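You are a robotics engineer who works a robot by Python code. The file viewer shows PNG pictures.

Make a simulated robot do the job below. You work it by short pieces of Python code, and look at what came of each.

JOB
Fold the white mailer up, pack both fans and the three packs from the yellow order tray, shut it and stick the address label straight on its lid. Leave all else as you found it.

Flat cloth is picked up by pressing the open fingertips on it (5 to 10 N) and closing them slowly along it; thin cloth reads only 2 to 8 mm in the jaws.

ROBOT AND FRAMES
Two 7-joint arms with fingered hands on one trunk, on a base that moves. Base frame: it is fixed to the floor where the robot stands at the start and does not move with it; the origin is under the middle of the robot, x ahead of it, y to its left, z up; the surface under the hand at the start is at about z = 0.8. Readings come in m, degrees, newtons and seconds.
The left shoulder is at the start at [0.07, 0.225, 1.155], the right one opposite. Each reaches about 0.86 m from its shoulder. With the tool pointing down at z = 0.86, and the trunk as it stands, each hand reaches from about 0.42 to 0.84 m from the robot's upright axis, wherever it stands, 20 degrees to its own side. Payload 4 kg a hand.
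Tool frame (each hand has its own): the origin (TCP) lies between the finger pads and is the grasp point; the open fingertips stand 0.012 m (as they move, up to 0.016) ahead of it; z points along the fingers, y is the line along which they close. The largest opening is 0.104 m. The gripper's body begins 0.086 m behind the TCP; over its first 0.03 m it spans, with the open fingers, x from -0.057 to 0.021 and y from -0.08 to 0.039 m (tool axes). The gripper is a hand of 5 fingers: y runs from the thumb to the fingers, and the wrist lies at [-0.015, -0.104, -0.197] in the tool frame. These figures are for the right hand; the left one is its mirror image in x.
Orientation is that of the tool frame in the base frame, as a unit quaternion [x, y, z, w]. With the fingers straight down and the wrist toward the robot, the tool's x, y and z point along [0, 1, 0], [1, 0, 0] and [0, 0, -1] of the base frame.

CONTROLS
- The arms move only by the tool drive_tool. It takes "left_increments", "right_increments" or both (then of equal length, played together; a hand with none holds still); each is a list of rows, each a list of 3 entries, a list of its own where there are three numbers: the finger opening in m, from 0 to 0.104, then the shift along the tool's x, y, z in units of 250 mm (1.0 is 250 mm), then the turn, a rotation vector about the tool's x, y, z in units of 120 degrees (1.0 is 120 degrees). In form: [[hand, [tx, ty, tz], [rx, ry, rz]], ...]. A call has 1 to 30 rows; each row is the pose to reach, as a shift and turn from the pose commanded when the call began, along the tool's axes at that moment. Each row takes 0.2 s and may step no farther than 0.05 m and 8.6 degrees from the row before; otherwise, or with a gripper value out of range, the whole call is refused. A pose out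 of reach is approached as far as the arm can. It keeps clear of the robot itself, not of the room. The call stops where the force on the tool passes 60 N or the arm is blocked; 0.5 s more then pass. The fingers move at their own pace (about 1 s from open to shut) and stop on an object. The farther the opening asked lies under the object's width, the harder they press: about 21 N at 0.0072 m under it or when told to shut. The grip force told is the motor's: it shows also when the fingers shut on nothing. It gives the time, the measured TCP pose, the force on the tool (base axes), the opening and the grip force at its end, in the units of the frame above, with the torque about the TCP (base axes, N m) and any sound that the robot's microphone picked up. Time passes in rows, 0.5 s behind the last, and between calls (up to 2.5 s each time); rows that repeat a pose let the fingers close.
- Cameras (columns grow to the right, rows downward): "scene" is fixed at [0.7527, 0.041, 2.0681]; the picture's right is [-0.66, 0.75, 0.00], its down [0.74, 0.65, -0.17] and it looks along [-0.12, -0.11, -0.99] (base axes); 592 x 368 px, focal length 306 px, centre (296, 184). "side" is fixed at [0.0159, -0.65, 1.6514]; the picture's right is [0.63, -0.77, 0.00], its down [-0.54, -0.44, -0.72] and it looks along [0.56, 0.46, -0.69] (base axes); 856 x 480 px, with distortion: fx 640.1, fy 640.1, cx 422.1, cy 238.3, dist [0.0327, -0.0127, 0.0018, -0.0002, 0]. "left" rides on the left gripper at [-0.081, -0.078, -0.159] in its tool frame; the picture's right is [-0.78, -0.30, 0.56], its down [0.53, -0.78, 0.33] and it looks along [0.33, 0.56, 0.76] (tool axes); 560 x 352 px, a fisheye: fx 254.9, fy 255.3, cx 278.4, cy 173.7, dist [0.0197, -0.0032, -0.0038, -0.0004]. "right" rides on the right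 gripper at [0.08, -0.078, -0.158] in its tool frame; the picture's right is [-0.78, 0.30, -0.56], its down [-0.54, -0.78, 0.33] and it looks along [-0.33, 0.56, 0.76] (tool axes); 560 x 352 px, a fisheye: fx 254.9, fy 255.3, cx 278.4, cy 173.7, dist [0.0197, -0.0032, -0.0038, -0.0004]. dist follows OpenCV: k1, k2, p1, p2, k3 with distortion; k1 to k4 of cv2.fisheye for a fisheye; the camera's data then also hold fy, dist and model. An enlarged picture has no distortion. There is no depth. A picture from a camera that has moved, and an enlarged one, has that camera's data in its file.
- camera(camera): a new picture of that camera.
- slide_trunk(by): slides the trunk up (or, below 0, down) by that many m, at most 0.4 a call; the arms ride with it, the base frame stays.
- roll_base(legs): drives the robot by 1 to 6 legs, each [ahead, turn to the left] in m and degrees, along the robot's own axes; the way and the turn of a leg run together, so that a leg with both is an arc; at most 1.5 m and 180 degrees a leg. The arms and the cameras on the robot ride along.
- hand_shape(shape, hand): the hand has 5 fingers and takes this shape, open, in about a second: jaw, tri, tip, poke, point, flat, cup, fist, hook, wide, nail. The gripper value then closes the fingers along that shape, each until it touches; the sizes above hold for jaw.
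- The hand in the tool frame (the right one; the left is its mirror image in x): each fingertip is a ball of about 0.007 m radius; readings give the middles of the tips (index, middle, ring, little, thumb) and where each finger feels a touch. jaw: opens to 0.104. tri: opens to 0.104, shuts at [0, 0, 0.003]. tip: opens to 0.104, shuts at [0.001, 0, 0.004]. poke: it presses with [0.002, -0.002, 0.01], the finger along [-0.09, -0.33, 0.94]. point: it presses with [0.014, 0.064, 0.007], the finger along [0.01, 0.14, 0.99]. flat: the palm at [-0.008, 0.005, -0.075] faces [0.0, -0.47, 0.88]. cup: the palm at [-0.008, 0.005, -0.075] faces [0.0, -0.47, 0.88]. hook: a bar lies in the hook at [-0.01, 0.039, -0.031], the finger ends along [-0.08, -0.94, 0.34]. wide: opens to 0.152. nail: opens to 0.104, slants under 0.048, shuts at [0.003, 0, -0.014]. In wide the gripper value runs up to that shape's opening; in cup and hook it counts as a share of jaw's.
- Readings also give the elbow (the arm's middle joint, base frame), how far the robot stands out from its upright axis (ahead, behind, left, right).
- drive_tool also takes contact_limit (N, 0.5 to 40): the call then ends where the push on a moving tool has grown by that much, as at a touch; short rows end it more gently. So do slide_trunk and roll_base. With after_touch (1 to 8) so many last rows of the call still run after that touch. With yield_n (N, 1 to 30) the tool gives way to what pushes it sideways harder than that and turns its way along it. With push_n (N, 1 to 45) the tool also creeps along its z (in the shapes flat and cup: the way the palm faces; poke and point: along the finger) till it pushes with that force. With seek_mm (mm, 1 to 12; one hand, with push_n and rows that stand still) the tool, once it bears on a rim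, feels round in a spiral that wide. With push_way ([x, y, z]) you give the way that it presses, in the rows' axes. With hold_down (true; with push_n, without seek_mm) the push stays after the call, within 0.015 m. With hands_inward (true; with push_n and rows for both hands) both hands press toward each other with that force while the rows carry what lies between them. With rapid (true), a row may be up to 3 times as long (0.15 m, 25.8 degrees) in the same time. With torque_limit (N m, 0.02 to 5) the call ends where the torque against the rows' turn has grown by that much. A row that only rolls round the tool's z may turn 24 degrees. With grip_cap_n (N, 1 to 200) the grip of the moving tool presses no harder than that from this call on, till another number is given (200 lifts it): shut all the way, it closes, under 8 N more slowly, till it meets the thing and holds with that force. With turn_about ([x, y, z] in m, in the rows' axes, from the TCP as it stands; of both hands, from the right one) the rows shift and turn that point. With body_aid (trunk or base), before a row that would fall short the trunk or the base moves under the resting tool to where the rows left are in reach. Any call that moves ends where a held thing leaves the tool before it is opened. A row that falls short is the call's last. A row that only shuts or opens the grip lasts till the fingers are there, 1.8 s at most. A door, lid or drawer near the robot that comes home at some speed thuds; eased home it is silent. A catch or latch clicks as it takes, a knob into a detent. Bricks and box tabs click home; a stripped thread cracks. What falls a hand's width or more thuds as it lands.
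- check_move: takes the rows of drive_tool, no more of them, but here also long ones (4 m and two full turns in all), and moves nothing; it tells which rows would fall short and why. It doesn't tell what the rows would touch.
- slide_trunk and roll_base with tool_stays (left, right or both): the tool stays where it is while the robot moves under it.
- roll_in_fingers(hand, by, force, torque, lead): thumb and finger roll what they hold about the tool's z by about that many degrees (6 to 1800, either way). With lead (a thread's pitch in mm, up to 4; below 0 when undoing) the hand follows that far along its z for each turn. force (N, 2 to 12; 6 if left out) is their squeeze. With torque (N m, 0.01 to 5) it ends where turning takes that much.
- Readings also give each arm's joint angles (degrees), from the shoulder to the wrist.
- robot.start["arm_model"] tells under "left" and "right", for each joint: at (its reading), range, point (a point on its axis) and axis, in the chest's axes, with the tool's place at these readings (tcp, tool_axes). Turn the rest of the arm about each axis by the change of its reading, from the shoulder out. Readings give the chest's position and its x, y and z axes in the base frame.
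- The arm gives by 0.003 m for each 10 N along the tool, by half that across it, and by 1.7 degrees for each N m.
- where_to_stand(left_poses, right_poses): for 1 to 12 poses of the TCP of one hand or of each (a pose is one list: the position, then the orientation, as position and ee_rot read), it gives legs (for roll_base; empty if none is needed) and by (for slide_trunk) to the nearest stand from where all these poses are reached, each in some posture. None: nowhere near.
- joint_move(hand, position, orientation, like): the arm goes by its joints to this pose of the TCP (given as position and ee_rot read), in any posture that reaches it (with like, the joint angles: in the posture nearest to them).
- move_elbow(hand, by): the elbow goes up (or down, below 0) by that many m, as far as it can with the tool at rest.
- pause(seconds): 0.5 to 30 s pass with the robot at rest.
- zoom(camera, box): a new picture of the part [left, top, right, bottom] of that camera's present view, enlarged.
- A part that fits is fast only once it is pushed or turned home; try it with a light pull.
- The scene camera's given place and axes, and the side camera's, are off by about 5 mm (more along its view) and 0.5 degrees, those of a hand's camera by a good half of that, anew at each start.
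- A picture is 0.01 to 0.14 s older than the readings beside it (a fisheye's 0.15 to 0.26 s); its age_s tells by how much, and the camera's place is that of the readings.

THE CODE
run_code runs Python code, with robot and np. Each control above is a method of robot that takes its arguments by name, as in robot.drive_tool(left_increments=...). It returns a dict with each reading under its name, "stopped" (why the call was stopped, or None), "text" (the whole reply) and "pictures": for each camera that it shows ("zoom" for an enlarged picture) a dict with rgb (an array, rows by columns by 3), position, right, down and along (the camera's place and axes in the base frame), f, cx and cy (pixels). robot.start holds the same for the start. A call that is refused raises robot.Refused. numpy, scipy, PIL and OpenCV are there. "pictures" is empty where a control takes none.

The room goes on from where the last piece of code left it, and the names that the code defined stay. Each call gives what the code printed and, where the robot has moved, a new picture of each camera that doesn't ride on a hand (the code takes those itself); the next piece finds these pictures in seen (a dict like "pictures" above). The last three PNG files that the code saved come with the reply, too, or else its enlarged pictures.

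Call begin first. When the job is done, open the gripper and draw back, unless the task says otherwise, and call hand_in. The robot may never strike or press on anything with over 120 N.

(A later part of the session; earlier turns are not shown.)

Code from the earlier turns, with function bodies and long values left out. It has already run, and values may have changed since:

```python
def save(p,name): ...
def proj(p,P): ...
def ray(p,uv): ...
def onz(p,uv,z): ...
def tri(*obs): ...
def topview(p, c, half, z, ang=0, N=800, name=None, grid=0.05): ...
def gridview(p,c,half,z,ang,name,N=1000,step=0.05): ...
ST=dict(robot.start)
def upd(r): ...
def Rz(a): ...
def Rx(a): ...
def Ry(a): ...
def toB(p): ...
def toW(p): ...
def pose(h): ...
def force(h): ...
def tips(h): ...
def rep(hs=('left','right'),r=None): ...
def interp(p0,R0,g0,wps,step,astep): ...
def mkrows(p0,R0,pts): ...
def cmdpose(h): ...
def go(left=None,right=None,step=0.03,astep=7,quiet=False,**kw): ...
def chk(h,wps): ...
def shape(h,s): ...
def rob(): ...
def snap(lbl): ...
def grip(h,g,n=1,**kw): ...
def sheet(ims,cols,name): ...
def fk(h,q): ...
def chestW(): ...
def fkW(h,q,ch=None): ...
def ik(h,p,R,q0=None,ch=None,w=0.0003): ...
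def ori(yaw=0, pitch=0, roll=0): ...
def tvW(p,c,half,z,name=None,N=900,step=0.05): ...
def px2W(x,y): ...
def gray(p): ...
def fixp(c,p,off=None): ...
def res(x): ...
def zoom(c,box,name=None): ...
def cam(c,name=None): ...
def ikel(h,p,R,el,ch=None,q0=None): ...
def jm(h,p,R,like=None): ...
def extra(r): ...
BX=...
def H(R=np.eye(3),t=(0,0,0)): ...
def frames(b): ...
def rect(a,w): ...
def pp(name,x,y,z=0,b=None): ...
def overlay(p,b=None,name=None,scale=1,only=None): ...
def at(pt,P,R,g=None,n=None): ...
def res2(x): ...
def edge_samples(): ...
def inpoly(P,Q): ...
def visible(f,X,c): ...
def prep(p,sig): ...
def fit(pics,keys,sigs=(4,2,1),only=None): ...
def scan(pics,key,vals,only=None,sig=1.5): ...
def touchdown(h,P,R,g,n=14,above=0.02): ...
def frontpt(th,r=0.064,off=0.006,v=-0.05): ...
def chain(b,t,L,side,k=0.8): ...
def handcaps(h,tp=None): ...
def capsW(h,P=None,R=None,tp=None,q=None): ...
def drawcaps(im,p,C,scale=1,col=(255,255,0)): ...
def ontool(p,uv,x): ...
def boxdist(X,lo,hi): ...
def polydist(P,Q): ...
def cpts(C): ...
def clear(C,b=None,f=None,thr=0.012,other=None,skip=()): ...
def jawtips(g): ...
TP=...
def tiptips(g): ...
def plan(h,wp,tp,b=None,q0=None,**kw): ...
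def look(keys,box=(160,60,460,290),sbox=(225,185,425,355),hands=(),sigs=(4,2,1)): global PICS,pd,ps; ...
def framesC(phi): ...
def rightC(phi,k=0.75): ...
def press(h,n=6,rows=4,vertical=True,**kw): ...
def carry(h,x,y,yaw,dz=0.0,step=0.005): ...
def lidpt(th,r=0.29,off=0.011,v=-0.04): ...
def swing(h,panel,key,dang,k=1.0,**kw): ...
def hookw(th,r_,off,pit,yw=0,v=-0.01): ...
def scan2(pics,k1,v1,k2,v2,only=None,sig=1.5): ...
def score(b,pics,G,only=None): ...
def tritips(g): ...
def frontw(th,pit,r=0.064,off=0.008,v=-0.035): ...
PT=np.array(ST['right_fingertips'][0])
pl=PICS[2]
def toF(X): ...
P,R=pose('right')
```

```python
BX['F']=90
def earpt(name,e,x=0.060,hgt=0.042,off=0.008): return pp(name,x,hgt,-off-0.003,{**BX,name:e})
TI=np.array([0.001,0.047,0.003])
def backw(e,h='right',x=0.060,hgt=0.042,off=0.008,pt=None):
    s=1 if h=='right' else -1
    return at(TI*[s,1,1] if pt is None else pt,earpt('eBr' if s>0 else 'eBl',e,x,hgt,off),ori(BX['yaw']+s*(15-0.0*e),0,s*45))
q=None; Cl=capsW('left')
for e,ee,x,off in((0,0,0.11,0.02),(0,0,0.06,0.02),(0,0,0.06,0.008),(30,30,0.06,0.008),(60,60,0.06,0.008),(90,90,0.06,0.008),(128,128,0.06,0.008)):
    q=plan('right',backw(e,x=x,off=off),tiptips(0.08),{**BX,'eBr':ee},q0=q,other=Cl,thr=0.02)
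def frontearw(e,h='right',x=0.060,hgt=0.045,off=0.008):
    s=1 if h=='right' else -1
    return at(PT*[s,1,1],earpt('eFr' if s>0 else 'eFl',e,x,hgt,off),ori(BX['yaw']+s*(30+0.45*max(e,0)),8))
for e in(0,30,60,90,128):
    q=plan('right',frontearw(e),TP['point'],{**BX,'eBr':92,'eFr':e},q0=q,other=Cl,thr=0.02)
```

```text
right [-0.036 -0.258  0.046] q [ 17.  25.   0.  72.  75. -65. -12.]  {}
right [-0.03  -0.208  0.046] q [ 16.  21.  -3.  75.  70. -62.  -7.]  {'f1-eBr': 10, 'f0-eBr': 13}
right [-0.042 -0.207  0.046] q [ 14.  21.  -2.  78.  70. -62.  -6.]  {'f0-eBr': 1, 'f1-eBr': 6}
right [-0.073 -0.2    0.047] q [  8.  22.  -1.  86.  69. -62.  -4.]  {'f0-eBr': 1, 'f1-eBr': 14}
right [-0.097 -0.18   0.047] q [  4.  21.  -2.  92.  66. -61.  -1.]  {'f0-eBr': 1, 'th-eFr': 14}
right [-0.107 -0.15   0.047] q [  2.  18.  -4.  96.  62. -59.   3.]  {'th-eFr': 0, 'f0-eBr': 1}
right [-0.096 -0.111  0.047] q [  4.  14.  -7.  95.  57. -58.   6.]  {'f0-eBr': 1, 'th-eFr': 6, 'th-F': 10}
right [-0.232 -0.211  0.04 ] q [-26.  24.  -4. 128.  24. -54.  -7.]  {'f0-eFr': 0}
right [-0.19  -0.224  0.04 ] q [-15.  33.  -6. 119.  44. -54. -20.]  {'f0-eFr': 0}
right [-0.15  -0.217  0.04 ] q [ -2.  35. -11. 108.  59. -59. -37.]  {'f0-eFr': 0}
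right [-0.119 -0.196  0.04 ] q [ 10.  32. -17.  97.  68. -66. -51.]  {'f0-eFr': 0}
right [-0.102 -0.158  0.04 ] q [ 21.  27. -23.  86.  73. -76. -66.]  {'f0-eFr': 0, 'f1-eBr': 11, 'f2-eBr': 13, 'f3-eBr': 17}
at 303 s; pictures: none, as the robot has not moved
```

```python
def backw(e,h='right',x=0.060,hgt=0.042,off=0.008):
    s=1 if h=='right' else -1; t=np.clip((e-25)/75,0,1)
    return at(TI*[s,1,1],earpt('eBr' if s>0 else 'eBl',e,x,hgt,off),ori(BX['yaw']+s*(15+50*t),0,s*(45-33*t)))
for e in (30,50,70,90,110,130):
    q=plan('right',backw(e),tiptips(0.08),{**BX,'eBr':e},q0=q,other=Cl,thr=0.025)
shape('right','tip')
w0=backw(0,x=0.115,off=0.02)
go(right=[((-0.2,-0.2,0.15),ori(15,15,15),0.08),(w0[0]+[0,-0.01,0.06],w0[1],0.08),w0],step=0.025)
print(ST['right_fingertips']); TI=np.array(ST['right_fingertips'][0])
go(right=[backw(0,off=0.02)],step=0.01,contact_limit=4)
go(right=[backw(e) for e in(0,15,30,45)],step=0.006,contact_limit=6)
BX['eBr']=40
look(['eBr','B'],box=(170,60,400,270),hands=('left','right')); save(PICS[2],'z2.png'); save(PICS[3],'z3.png')
```

```text
right [-0.073 -0.203  0.047] q [ 10.  21.  -1.  84.  68. -65.  -7.]  {'f0-eBr': 1, 'f1-eBr': 15}
right [-0.086 -0.2    0.047] q [ 14.  24.  -6.  85.  67. -71. -14.]  {'f0-eBr': 1, 'f1-eBr': 23}
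right [-0.091 -0.192  0.048] q [ 18.  26. -12.  85.  66. -75. -23.]  {'f0-eBr': 1}
right [-0.089 -0.178  0.048] q [ 22.  25. -18.  85.  64. -77. -33.]  {'f0-eBr': -4, 'f1-eBr': 22, 'palm-wr': 23, 'f2-wr': 25, 'f3-wr': 25}
right [-0.082 -0.16   0.049] q [ 24.  24. -22.  84.  62. -78. -38.]  {'f0-eBr': -6, 'palm-wr': 6, 'f3-wr': 9, 'f1-eBr': 16, 'f2-wr': 22}
right [-0.072 -0.141  0.048] q [ 26.  22. -23.  82.  61. -77. -37.]  {'f0-eBr': -6, 'palm-wr': -1, 'f3-wr': 2, 'f1-eBr': 10, 'f3-eBr': 13, 'f2-eBr': 14, 'f2-wr': 15, 'f3-B': 16, 'f2-B': 22, 'f2-L': 22, 'f3-L': 22, 'palm-L': 22}
  > left_still pressing with: 15 | left_touch: [[-0.0125, 0.0382, 0.0126], -, -, -, [-0.0032, -0.0396, 0.0128]]
right p [-0.0379 -0.2634  0.0469] z [-0.1   0.7  -0.71] y [0.99 0.14 0.  ] F [-0.2  0.  -0.4] w 0.0797 gf 0.0 q [32.3, 51.1, -53.2, 71.6, 122.1, -35.0, -19.0]
[[0.0005, 0.0474, 0.0038], [-0.0094, -0.0046, -0.047], [-0.025, -0.0073, -0.055], [-0.0358, -0.0078, -0.0625], [-0.0003, -0.0466, 0.003]]
  > left_still pressing with: 15 | left_touch: [[-0.0126, 0.038, 0.0129], -, -, -, [-0.0031, -0.0402, 0.0128]]
right p [-0.0311 -0.2088  0.0475] z [-0.1   0.7  -0.71] y [0.99 0.14 0.  ] F [ 0.1  0.4 -0.5] w 0.0797 gf 0.0 q [35.5, 48.2, -58.5, 75.5, 114.3, -28.9, -8.8]
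  > left_still pressing with: 15 | left_touch: [[-0.0135, 0.0383, 0.0122], -, -, -, [-0.0031, -0.0418, 0.0117]] | right_touch: [[0.0026, 0.0453, 0.0058], -, -, -, -]
right p [-0.0807 -0.2033  0.0482] z [-0.21  0.55 -0.81] y [0.93 0.36 0.  ] F [ 3.  -1.1 -0.4] w 0.0795 gf 0.1 q [38.1, 53.3, -64.5, 84.7, 107.2, -32.3, -10.3]
{'eBr': 32.1, 'B': 94.2} 858
at 314 s; pictures: scene, side, z1.png, z2.png, z3.png
```

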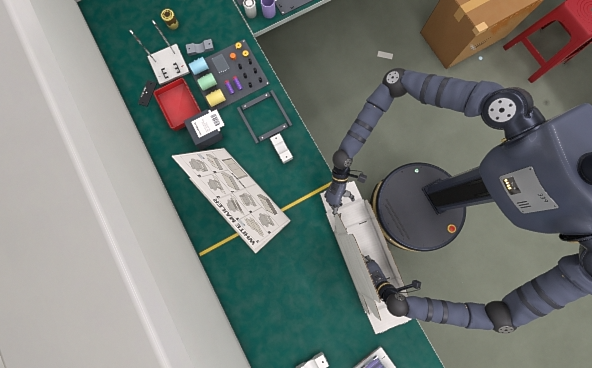

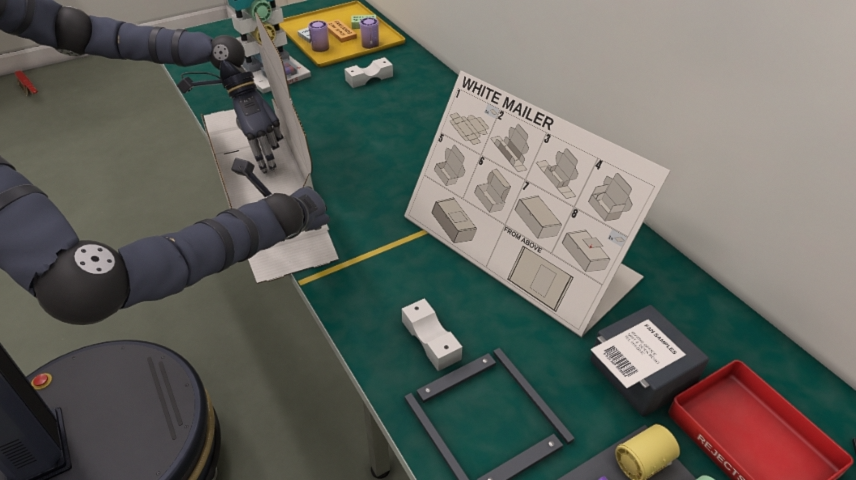

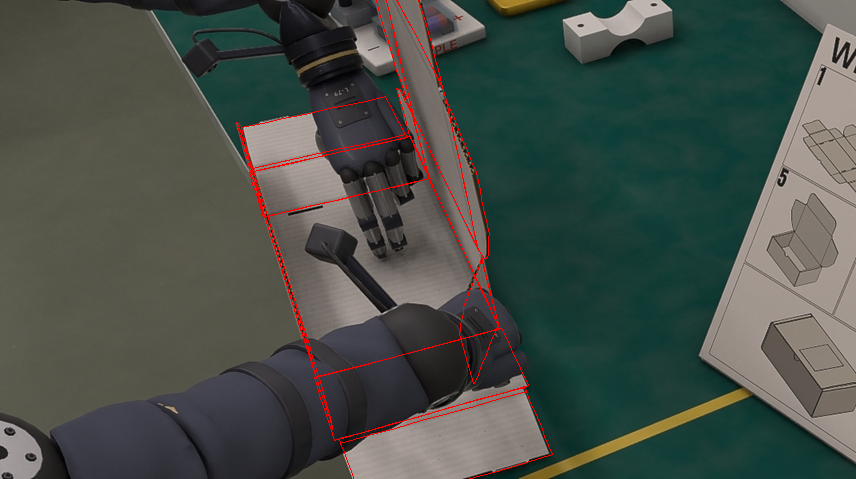

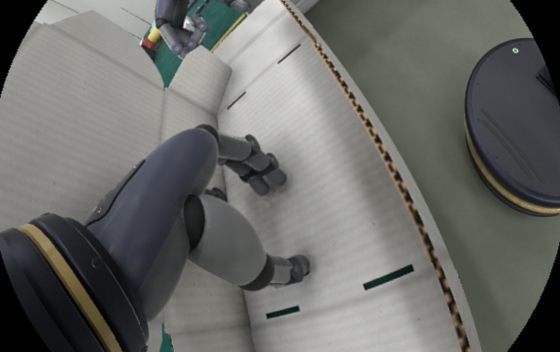

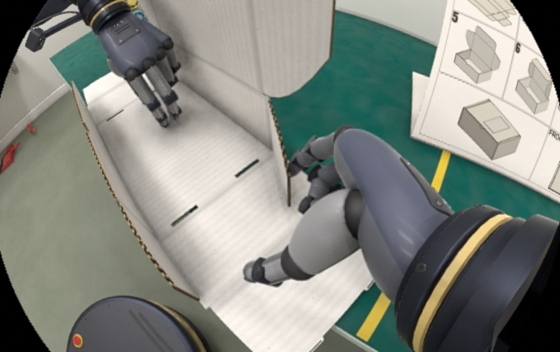

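```python
BX['B']=90
def backw(e,h='right',x=0.060,hgt=0.042,off=0.008):
    s=1 if h=='right' else -1; t=np.clip((e-25)/50,0,1)
    return at(TI*[s,1,1],earpt('eBr' if s>0 else 'eBl',e,x,hgt,off),ori(BX['yaw']+s*(15+22*t),0,s*(45-5*t)))
for e in (60,90,110,132):
    q=plan('right',backw(e),tiptips(0.08),{**BX,'eBr':e,'L':3},q0=q,other=Cl,thr=0.025)
go(right=[backw(e) for e in(60,75,90,105,120,132)],step=0.006,contact_limit=8)
BX['eBr']=125
look(['eBr','B'],box=(170,60,400,270),hands=('left','right')); overlay(PICS[3],name='z2.png',scale=2)
go(right=[backw(e) for e in(115,100,85,70)],step=0.012)
BX['eBr']=90; BX['B']=89
look(['eBr','B'],box=(170,60,400,270),hands=('left','right')); overlay(PICS[3],name='z3.png',scale=2)
```

```text
right [-0.093 -0.192  0.048] q [ 12.  22.  -4.  82.  72. -73. -15.]  {'f0-eBr': 1}
right [-0.101 -0.166  0.048] q [ 15.  22.  -7.  82.  72. -75. -17.]  {'f0-eBr': 1, 'th-eFr': 21}
right [-0.098 -0.145  0.048] q [ 15.  20.  -9.  83.  70. -74. -16.]  {'f0-eBr': 1, 'th-eFr': 20}
right [-0.088 -0.125  0.048] q [ 17.  18. -10.  81.  68. -73. -14.]  {'f0-eBr': -4, 'palm-wr': 18, 'f1-eBr': 20, 'f1-wr': 21, 'f2-wr': 22}
  > left_still pressing with: 15 | left_touch: [[-0.0125, 0.0383, 0.0125], -, -, -, [-0.0026, -0.0409, 0.0121]] | right_touch: [[0.0043, 0.0548, 0.0026], -, -, -, -]
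right p [-0.0904 -0.1237  0.0457] z [-0.32  0.55 -0.77] y [0.86 0.5  0.  ] F [-0.  -2.2  0. ] w 0.0783 gf 0.2 q [40.8, 44.1, -66.4, 81.4, 108.0, -37.4, -12.8]
{'eBr': 129.4, 'B': 90.4} 809
  > left_still pressing with: 15 | left_touch: [[-0.0133, 0.0375, 0.0125], -, -, -, [-0.004, -0.0411, 0.0116]]
right p [-0.0969 -0.1842  0.0485] z [-0.3   0.57 -0.76] y [ 0.88  0.47 -0.  ] F [-0.7  0.1  0. ] w 0.0807 gf 0.0 q [36.3, 50.2, -60.7, 81.2, 114.2, -40.6, -19.6]
{'eBr': 84.5, 'B': 87.7} 871
at 321 s; pictures: scene, side, z2.png, z1.png, z3.png
```

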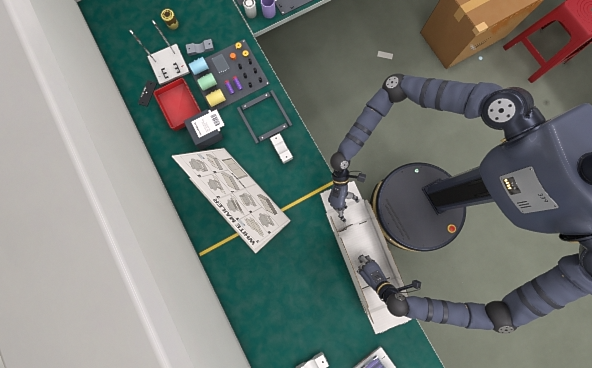

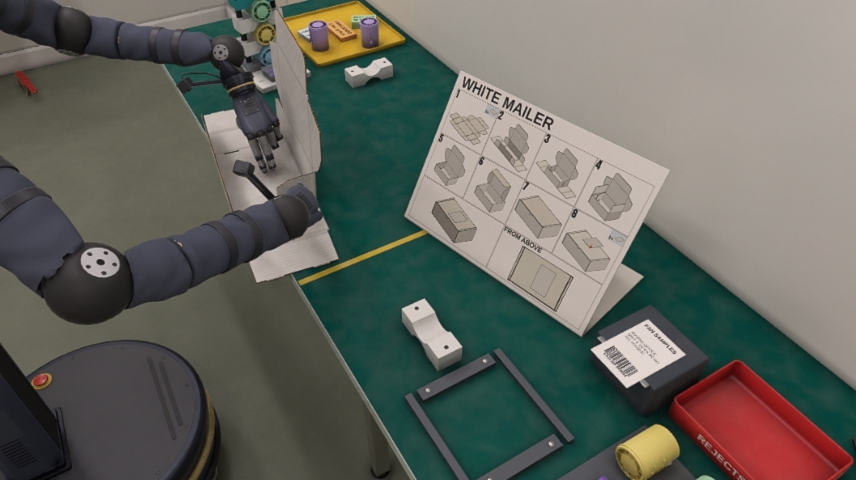

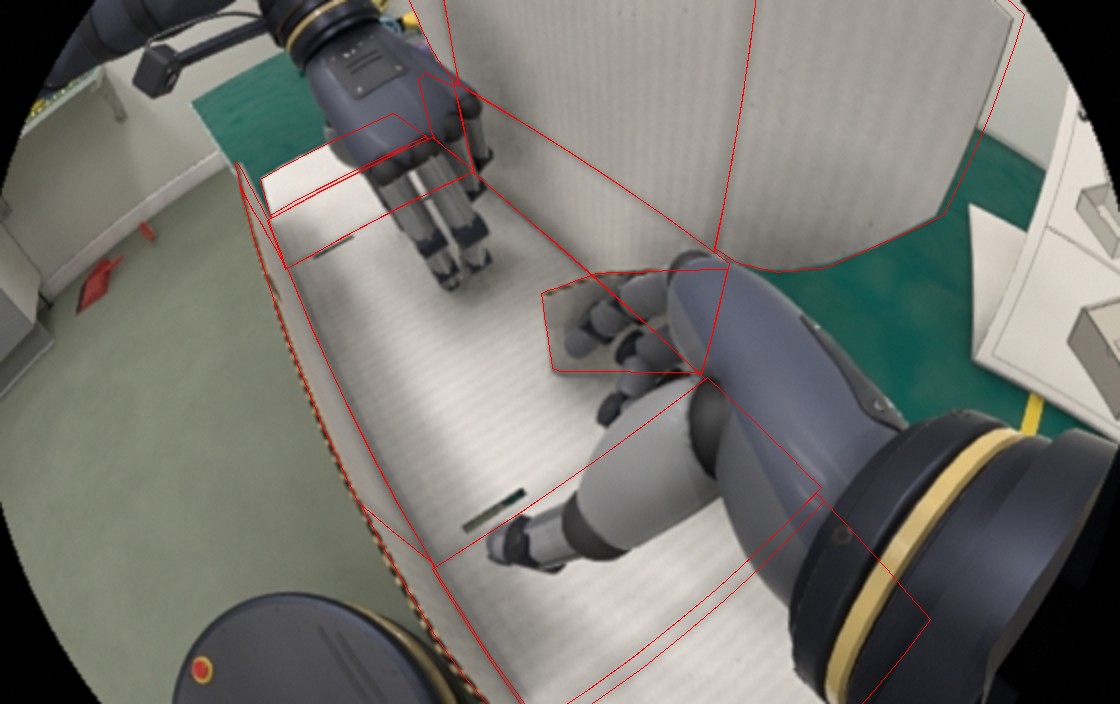

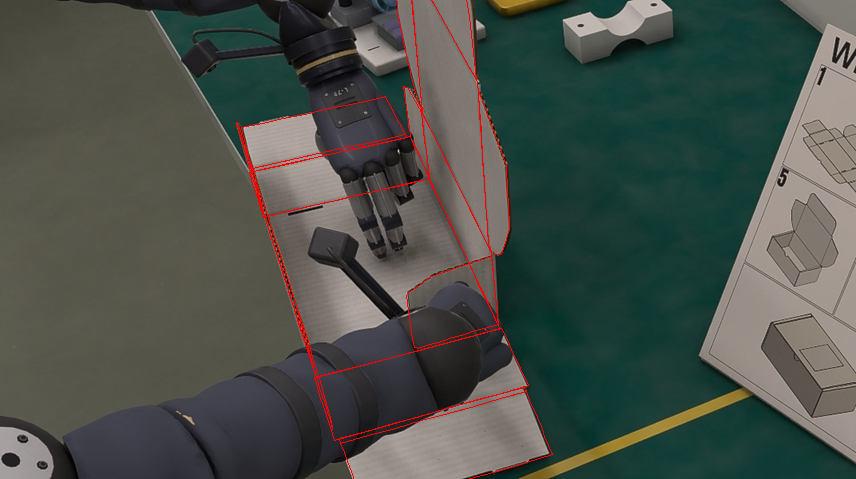

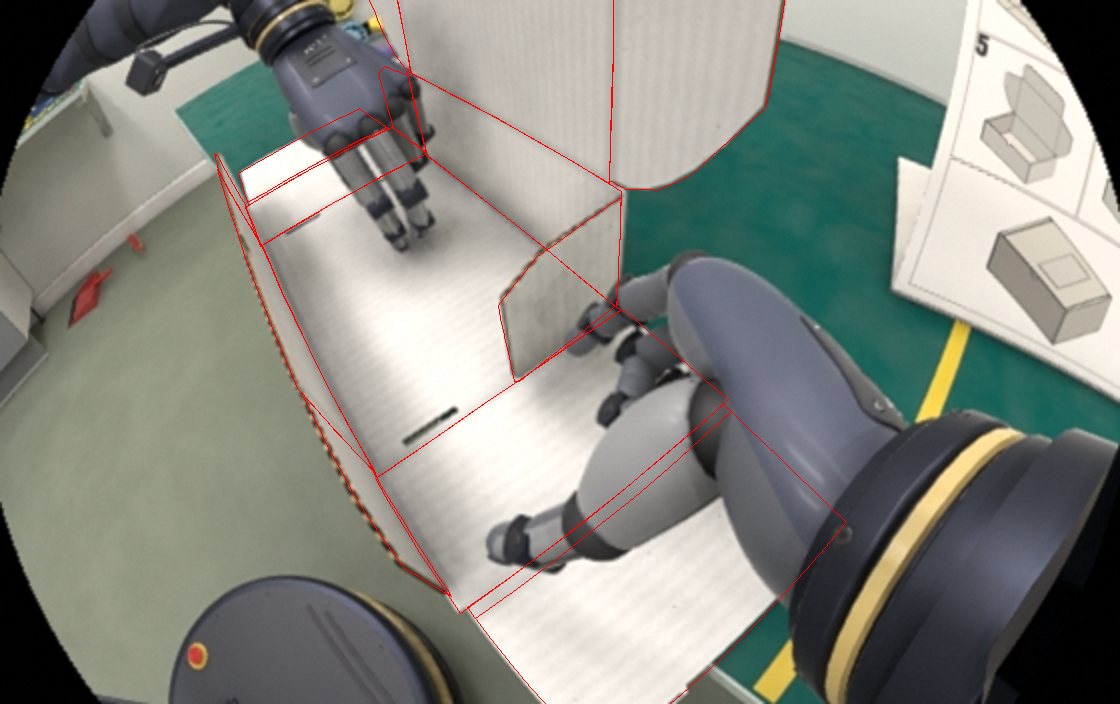

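```python
BX['B']=89
plan('right',backw(144,x=0.064),tiptips(0.08),{**BX,'eBr':140,'L':0},other=Cl,thr=0.025)
go(right=[backw(e,x=0.064) for e in(85,100,115,130,143)],step=0.007,contact_limit=8)
BX['eBr']=138
look(['eBr'],box=(170,60,400,270),hands=('left','right'))
go(right=[backw(e) for e in(125,110,95,80,70)],step=0.012,quiet=True)
P,R=pose('right'); go(right=[(P+[-0.0,-0.04,0.09],R,None)],step=0.02,quiet=True)
BX['eBr']=92
look(['eBr','B'],box=(170,60,400,270),hands=('left','right')); overlay(PICS[3],name='z3.png',scale=2)
```

```text
right [-0.08  -0.112  0.048] q [ 42.  42. -66.  80. 106. -38. -11.]  {'f0-eBr': -8, 'f1-eBr': 12, 'palm-wr': 12, 'f2-wr': 14, 'f1-wr': 17, 'f0-B': 20, 'f0-L': 20, 'f2-eBr': 22, 'f1-B': 23, 'f3-wr': 23, 'f0-wr': 24, 'f1-L': 25, 'f3-eBr': 25}
  > left_still pressing with: 15 | left_touch: [[-0.012, 0.0384, 0.0118], -, -, -, [-0.0031, -0.0412, 0.0115]] | right_touch: [[0.0043, 0.054, 0.0033], -, -, -, -]
right p [-0.0804 -0.1132  0.0475] z [-0.33  0.56 -0.76] y [ 0.87  0.5  -0.01] F [-0.1 -0.6 -0.2] w 0.0818 gf 0.1 q [41.7, 42.0, -66.2, 79.6, 106.6, -38.3, -11.2]
{'eBr': 144.6} 756
{'eBr': 94.6, 'B': 85.0} 888
at 328 s; pictures: scene, side, z1.png, z3.png
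```

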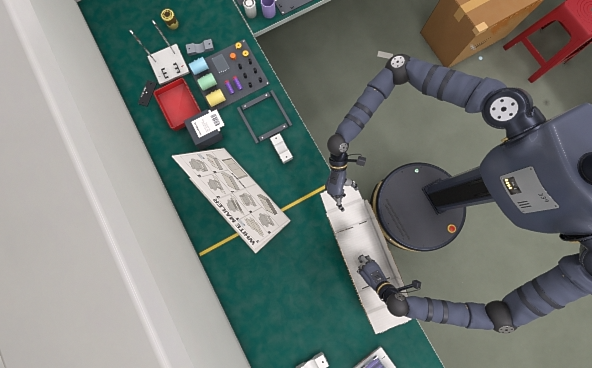

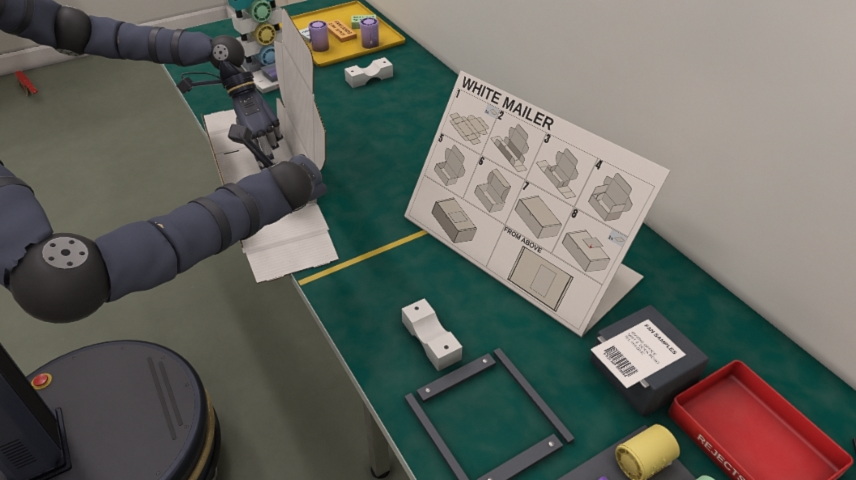

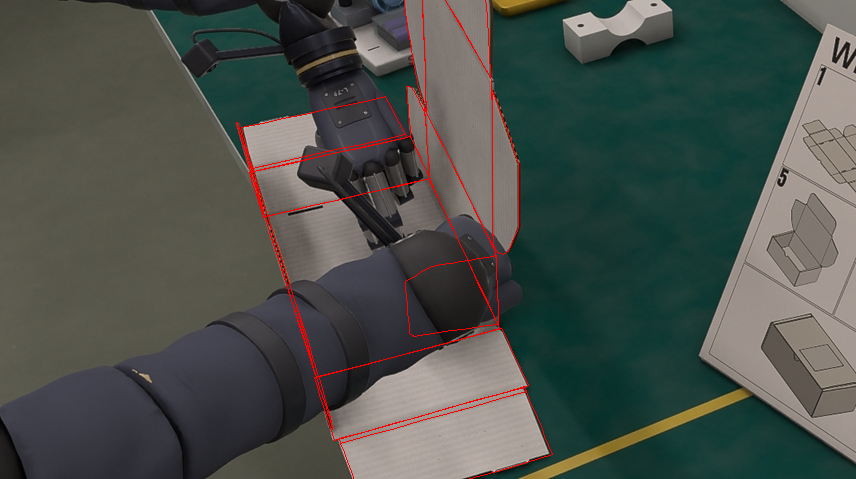

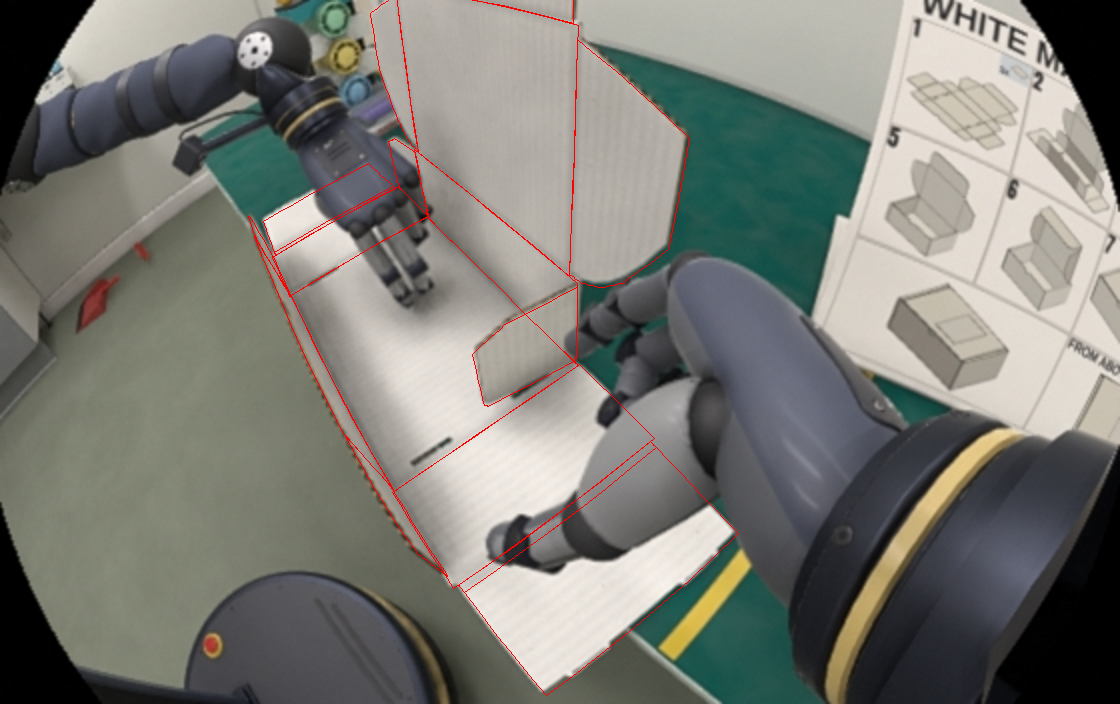

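```python
shape('right','point'); PT=np.array(ST['right_fingertips'][0])
def frontearw(e,h='right',x=0.062,hgt=0.042,off=0.008):
    s=1 if h=='right' else -1
    return at(PT*[s,1,1],earpt('eFr' if s>0 else 'eFl',e,x,hgt,off),ori(BX['yaw']+s*(30+0.45*max(e,0)),12))
for e in(0,90,115,143):
    q=plan('right',frontearw(e),TP['point'],{**BX,'eFr':e},other=Cl,thr=0.02)
w0=frontearw(0,off=0.025)
go(right=[(w0[0]+[0,0,0.1],w0[1],None),w0],step=0.02)
go(right=[frontearw(e) for e in(0,15,30,45,60)],step=0.007,contact_limit=8)
BX['eFr']=50
look(['eFr','F'],box=(170,60,400,270),hands=('left','right')); overlay(PICS[3],name='z3.png',scale=2)
```

```text
right [-0.232 -0.215  0.032] q [-28.  30.  -7. 126.  24. -43.  -2.]  {'f0-eFr': 1}
right [-0.116 -0.197  0.032] q [ 34.  55. -63.  94.  98. -32. -54.]  {'f0-eFr': 2}
right [-0.102 -0.171  0.032] q [ 38.  48. -62.  86. 104. -43. -66.]  {'f0-eFr': 2}
right [-0.099 -0.142  0.032] q [ 42.  41. -63.  79. 106. -54. -76.]  {'f2-eBr': -1, 'f3-eBr': 1, 'f0-eFr': 2, 'f1-eBr': 8, 'th-eFr': 20}
  > left_still pressing with: 15 | left_touch: [[-0.0134, 0.0381, 0.0113], -, -, -, [-0.0027, -0.0415, 0.0127]]
right p [-0.2497 -0.2126  0.031 ] z [ 0.19  0.09 -0.98] y [0.9  0.38 0.21] F [ 0.7 -0.5 -0.1] w 0.0958 gf 0.1 q [7.8, 68.3, -65.3, 128.2, -18.9, -39.5, 76.0]
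  > left_still pressing with: 15 | left_touch: [[-0.0134, 0.0376, 0.0123], -, -, -, [-0.003, -0.0414, 0.0121]] | right_touch: [[0.0097, 0.0687, 0.0055], -, -, -, -]
right p [-0.1467 -0.2197  0.0334] z [ 0.13  0.16 -0.98] y [0.63 0.75 0.2 ] F [-0.2 -0.2  0.3] w 0.0958 gf 0.1 q [64.3, 64.1, -110.1, 105.9, 35.9, -5.1, 28.6]
{'eFr': 57.0, 'F': 92.5} 789
at 338 s; pictures: scene, side, z1.png, z3.png
```

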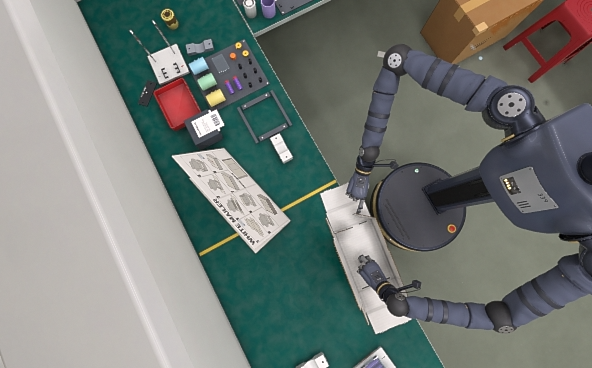

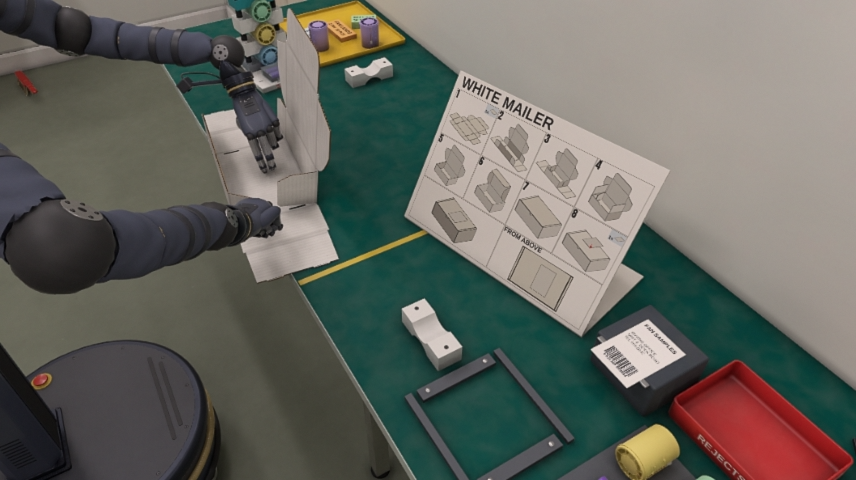

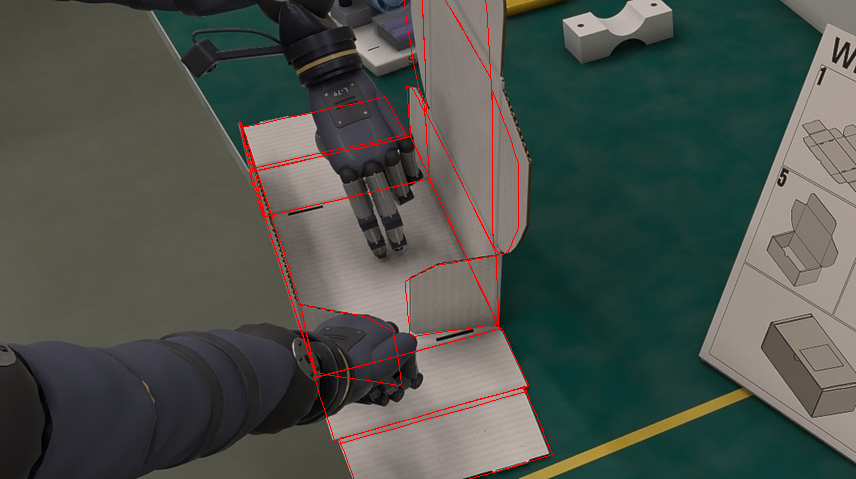

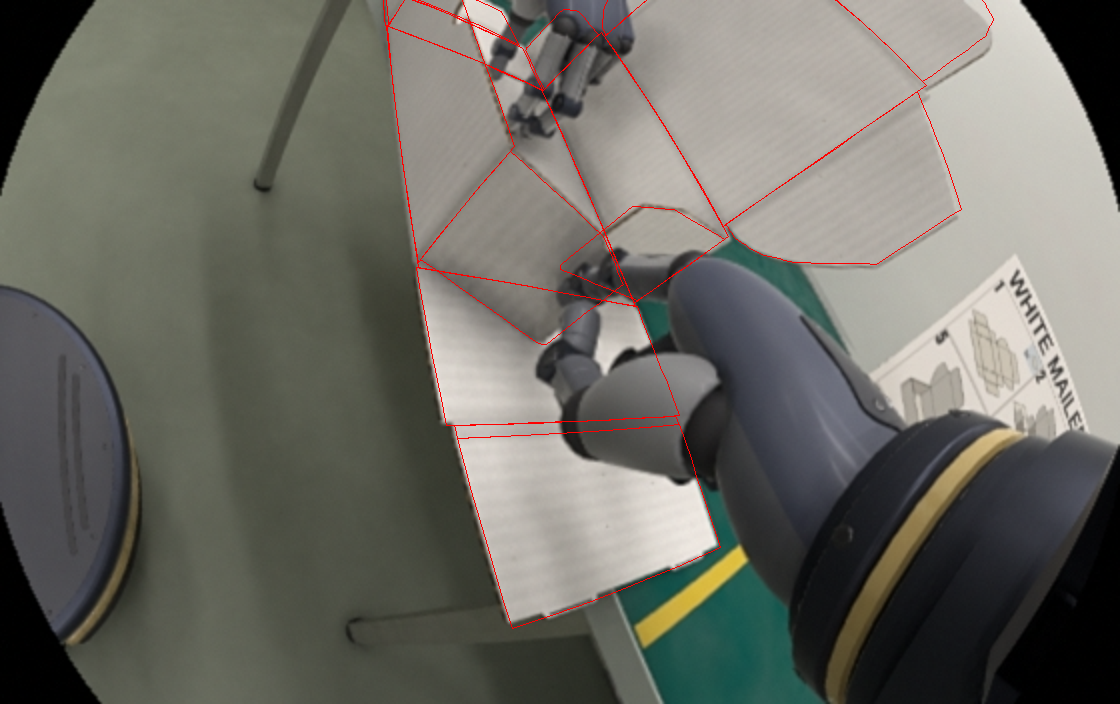

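```python
BX['F']=90
def frontearw(e,h='right',x=0.062,hgt=0.042,off=0.008):
    s=1 if h=='right' else -1
    return at(PT*[s,1,1],earpt('eFr' if s>0 else 'eFl',e,x,hgt,off),ori(BX['yaw']+s*(30+0.45*max(e,0)),12+0.08*max(e-80,0)))
go(right=[frontearw(e) for e in(75,90,105,120,135,146)],step=0.007,contact_limit=8)
BX['eFr']=140
look(['eFr','F'],box=(170,60,400,270),hands=('left','right')); overlay(PICS[3],name='z2.png',scale=2)
go(right=[frontearw(e) for e in(130,115,100,85,70)],step=0.012,quiet=True)
P,R=pose('right'); go(right=[(P+[-0.0,-0.04,0.1],R,None)],step=0.02,quiet=True)
BX['eFr']=93; BX['F']=88; BX['B']=83
look(['eFr','F','eBr','B','L'],box=(170,60,400,270),hands=('left','right')); overlay(PICS[3],name='z3.png',scale=2)
```

```text
> left_still pressing with: 15 | left_touch: [[-0.0118, 0.0387, 0.0115], -, -, -, [-0.0033, -0.0408, 0.0121]] | right_touch: [[0.0181, 0.0652, 0.0065], -, -, -, -]
right p [-0.1014 -0.1386  0.0252] z [ 0.01  0.3  -0.96] y [0.03 0.95 0.3 ] F [ 0.2 -0.9  0.3] w 0.0958 gf 0.1 q [80.8, 35.5, -133.5, 75.2, 7.8, 37.5, 54.2]
{'eFr': 142.4, 'F': 85.4} 699
{'eFr': 97.0, 'F': 83.0, 'eBr': 95.4, 'B': 79.9, 'L': 2.9} 902
at 347 s; pictures: scene, side, z2.png, z1.png, z3.png
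```

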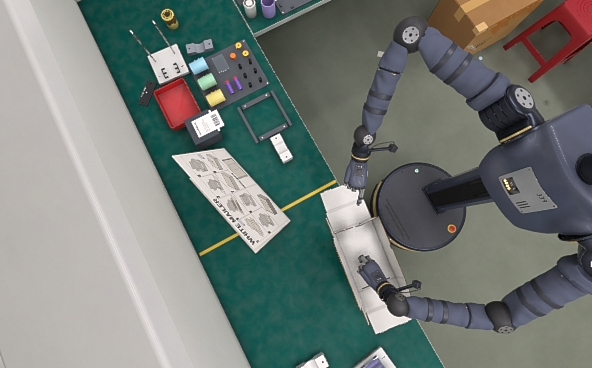

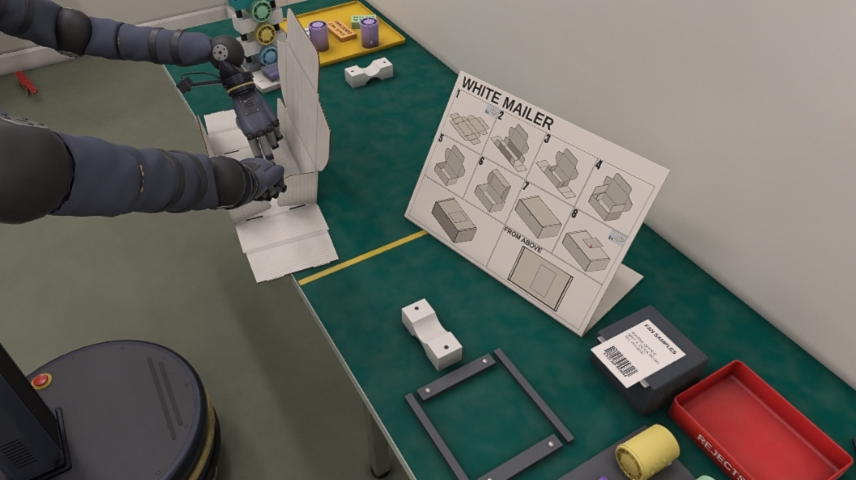

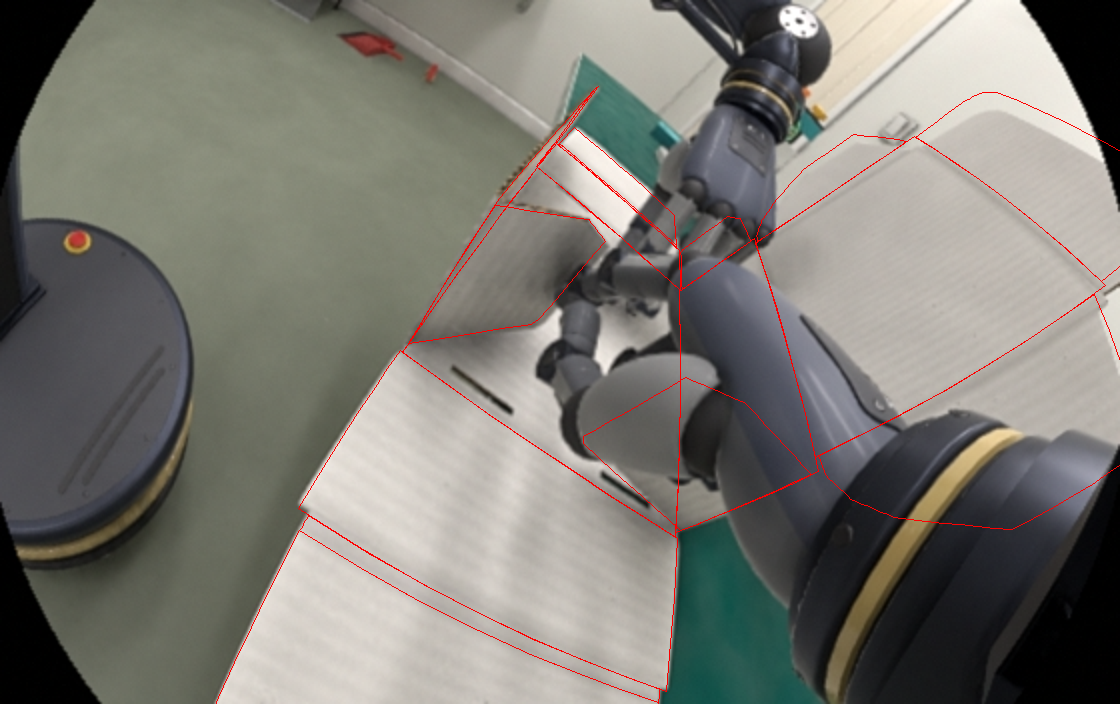

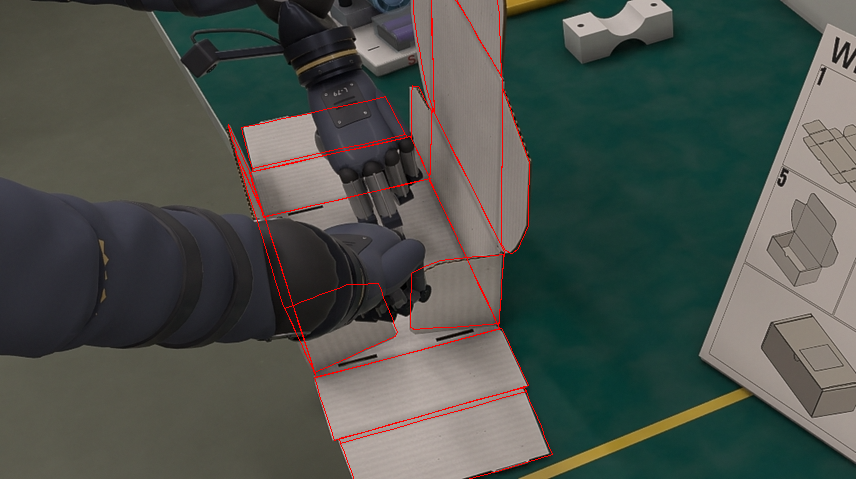

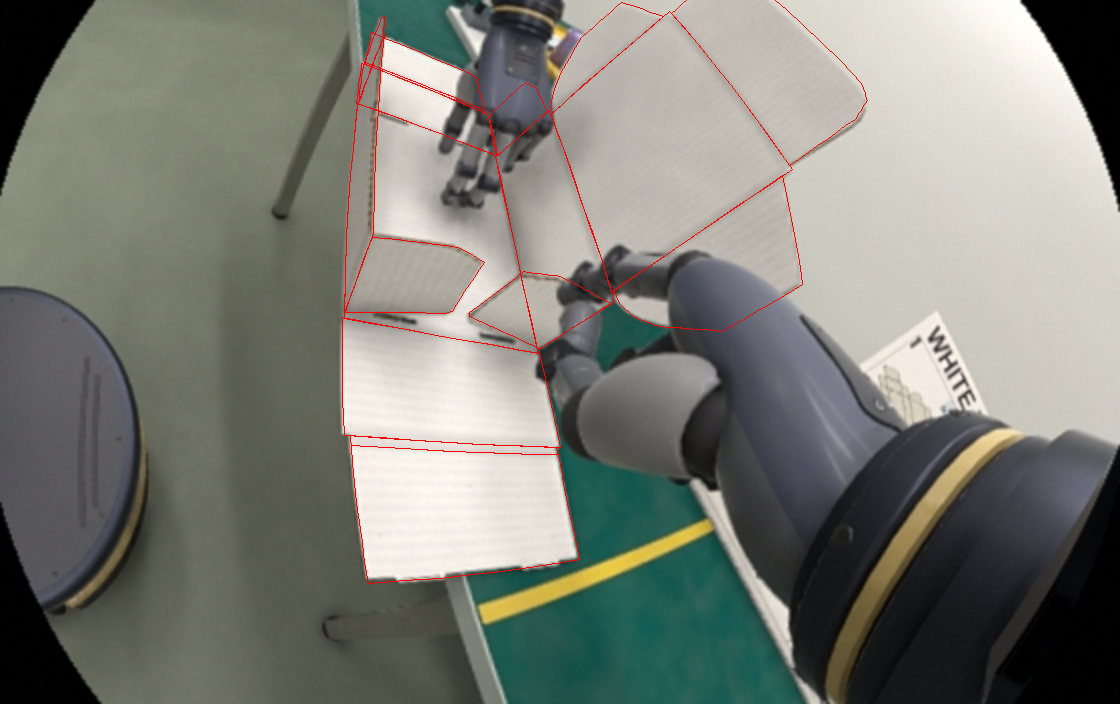

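```python
BX.update(B=82,L=0,T=0)
def sidept(n,S,al,d=0.057,u=-0.052,off=0.008):
    # point off the outer face of the inner panel; u along the floor's x
    return pp('I'+n,d,-u,-off-0.003,{**BX,'S'+n:S,'A'+n:al/2,'I'+n:al/2})
print(sidept('r',0,0),sidept('l',0,0))
TH=np.array([0,-0.042,0.002])
def sideA(S,pit,n='r',d=0.057,off=0.008,hd=72):
    s=1 if n=='r' else -1; return at(TH*[s,1,1],sidept(n,S,0,d=d,off=off),ori(BX['yaw']+s*hd,pit))
q=None
WA_=[sideA(0,58,d=0.11,off=0.03),sideA(0,58,off=0.03)]+[sideA(S,p) for S,p in((0,58),(15,58),(30,55),(45,50),(60,44),(75,37),(92,30))]
for w_,S in zip(WA_,(0,0,0,15,30,45,60,75,92)):
    q=plan('right',w_,jawtips(0.07),{**BX,'Sr':S},q0=q,other=capsW('left'),thr=0.02)
pre=[(WA_[0][0]+[0,-0.01,0.1],ori(BX['yaw']+72,45),0.07)]
print(chk('right',pre+WA_).split('\n')[0])
```

```text
[-0.1506 -0.2673 -0.008 ] [-0.0856  0.2698 -0.008 ]
right [-0.148 -0.301  0.007] q [  39.   48. -103.   45.   33.   86.   29.]  {}
right [-0.142 -0.249  0.007] q [  40.   48. -103.   54.   33.   78.   25.]  {'th-Ir': 11}
right [-0.142 -0.249  0.029] q [  42.   52. -103.   61.   33.   74.   25.]  {'th-Ir': -6}
right [-0.142 -0.247  0.067] q [  46.   58. -103.   71.   32.   69.   26.]  {'th-Ir': 0}
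right [-0.139 -0.233  0.102] q [  51.   64. -103.   83.   30.   60.   27.]  {'th-Ir': 0}
right [-0.136 -0.21   0.131] q [  57.   67. -103.   94.   27.   47.   31.]  {'th-Ir': 0}
right [-0.131 -0.179  0.154] q [  64.   68. -104.  102.   24.   33.   36.]  {'th-Ir': 0}
right [-0.125 -0.142  0.167] q [  73.   65. -109.  109.   21.   19.   43.]  {'th-Ir': 0}
right [-0.119 -0.097  0.171] q [  82.   57. -115.  112.   23.    6.   48.]  {'th-Ir': 0}
every row is in reach
at 347 s; pictures: scene, side
```

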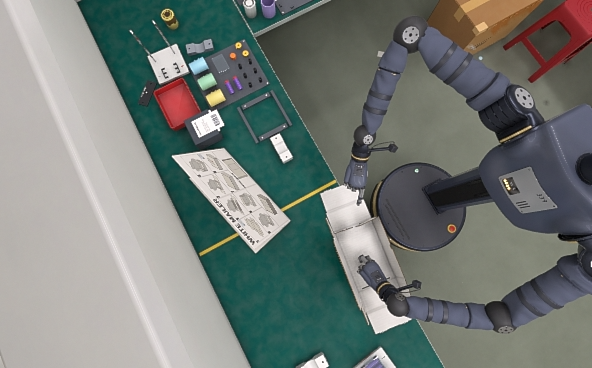

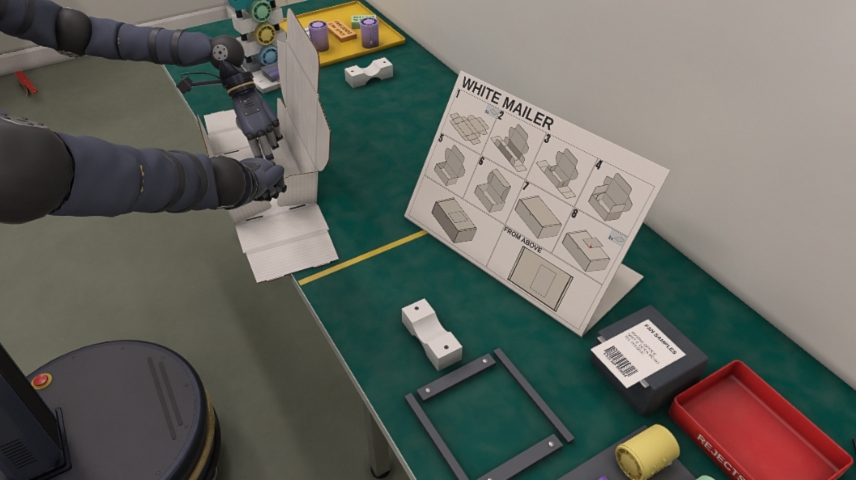

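```python
shape('right','jaw')
go(right=pre+[WA_[0]],step=0.025)
go(right=[WA_[1]],step=0.01,contact_limit=4)
go(right=WA_[2:7],step=0.009,contact_limit=8)
BX.update(Sr=50,Ar=8,Ir=8)
look(['Sr','Ar','Ir'],box=(170,60,400,290),hands=('left','right')); overlay(PICS[3],name='z2.png',scale=2)
go(right=WA_[7:],step=0.009,contact_limit=8)
BX.update(Sr=82)
look(['Sr','Ar','Ir'],box=(170,60,400,290),hands=('left','right')); overlay(PICS[3],name='z3.png',scale=2)
```

```text
> left_still pressing with: 15 | left_touch: [[-0.0125, 0.0389, 0.012], -, -, -, [-0.0031, -0.0408, 0.0123]]
right p [-0.1486 -0.3031  0.007 ] z [ 0.36  0.77 -0.53] y [0.22 0.48 0.85] F [ 0.7  0.2 -0.4] w 0.0691 gf 0.1 q [37.0, 48.7, -97.7, 44.6, 29.1, 85.7, 30.4]
  > left_still pressing with: 15 | left_touch: [[-0.0118, 0.0387, 0.012], -, -, -, [-0.0024, -0.0404, 0.0116]]
right p [-0.1412 -0.2472  0.0077] z [ 0.36  0.77 -0.53] y [0.22 0.48 0.85] F [ 0.3  0.1 -0.3] w 0.0691 gf 0.1 q [37.5, 48.8, -96.4, 54.9, 28.7, 76.0, 26.7]
  > left_still pressing with: 15 | left_touch: [[-0.0122, 0.0393, 0.0124], -, -, -, [-0.0027, -0.0408, 0.0119]] | right_touch: [-, -, -, -, [0.0019, -0.036, 0.0046]]
right p [-0.1299 -0.1787  0.1522] z [ 0.29  0.63 -0.72] y [0.3  0.66 0.69] F [ 0.5 -1.  -1.2] w 0.0687 gf 0.0 q [59.1, 68.5, -98.3, 102.2, 19.1, 32.7, 40.2]
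{'Sr': 48.5, 'Ar': 13.7, 'Ir': 9.5} 774
  > left_still pressing with: 15 | left_touch: [[-0.0123, 0.0395, 0.0119], -, -, -, [-0.0031, -0.0412, 0.0119]] | right_touch: [-, -, -, -, [0.0025, -0.0377, 0.0083]]
right p [-0.1209 -0.099   0.1721] z [ 0.21  0.45 -0.87] y [0.36 0.79 0.5 ] F [-0.3  0.3 -0.3] w 0.0722 gf 0.0 q [81.3, 57.9, -113.5, 112.4, 11.2, 6.0, 58.8]
{'Sr': 97.2, 'Ar': 11.1, 'Ir': -5.6} 775
at 365 s; pictures: scene, side, z2.png, z1.png, z3.png
```

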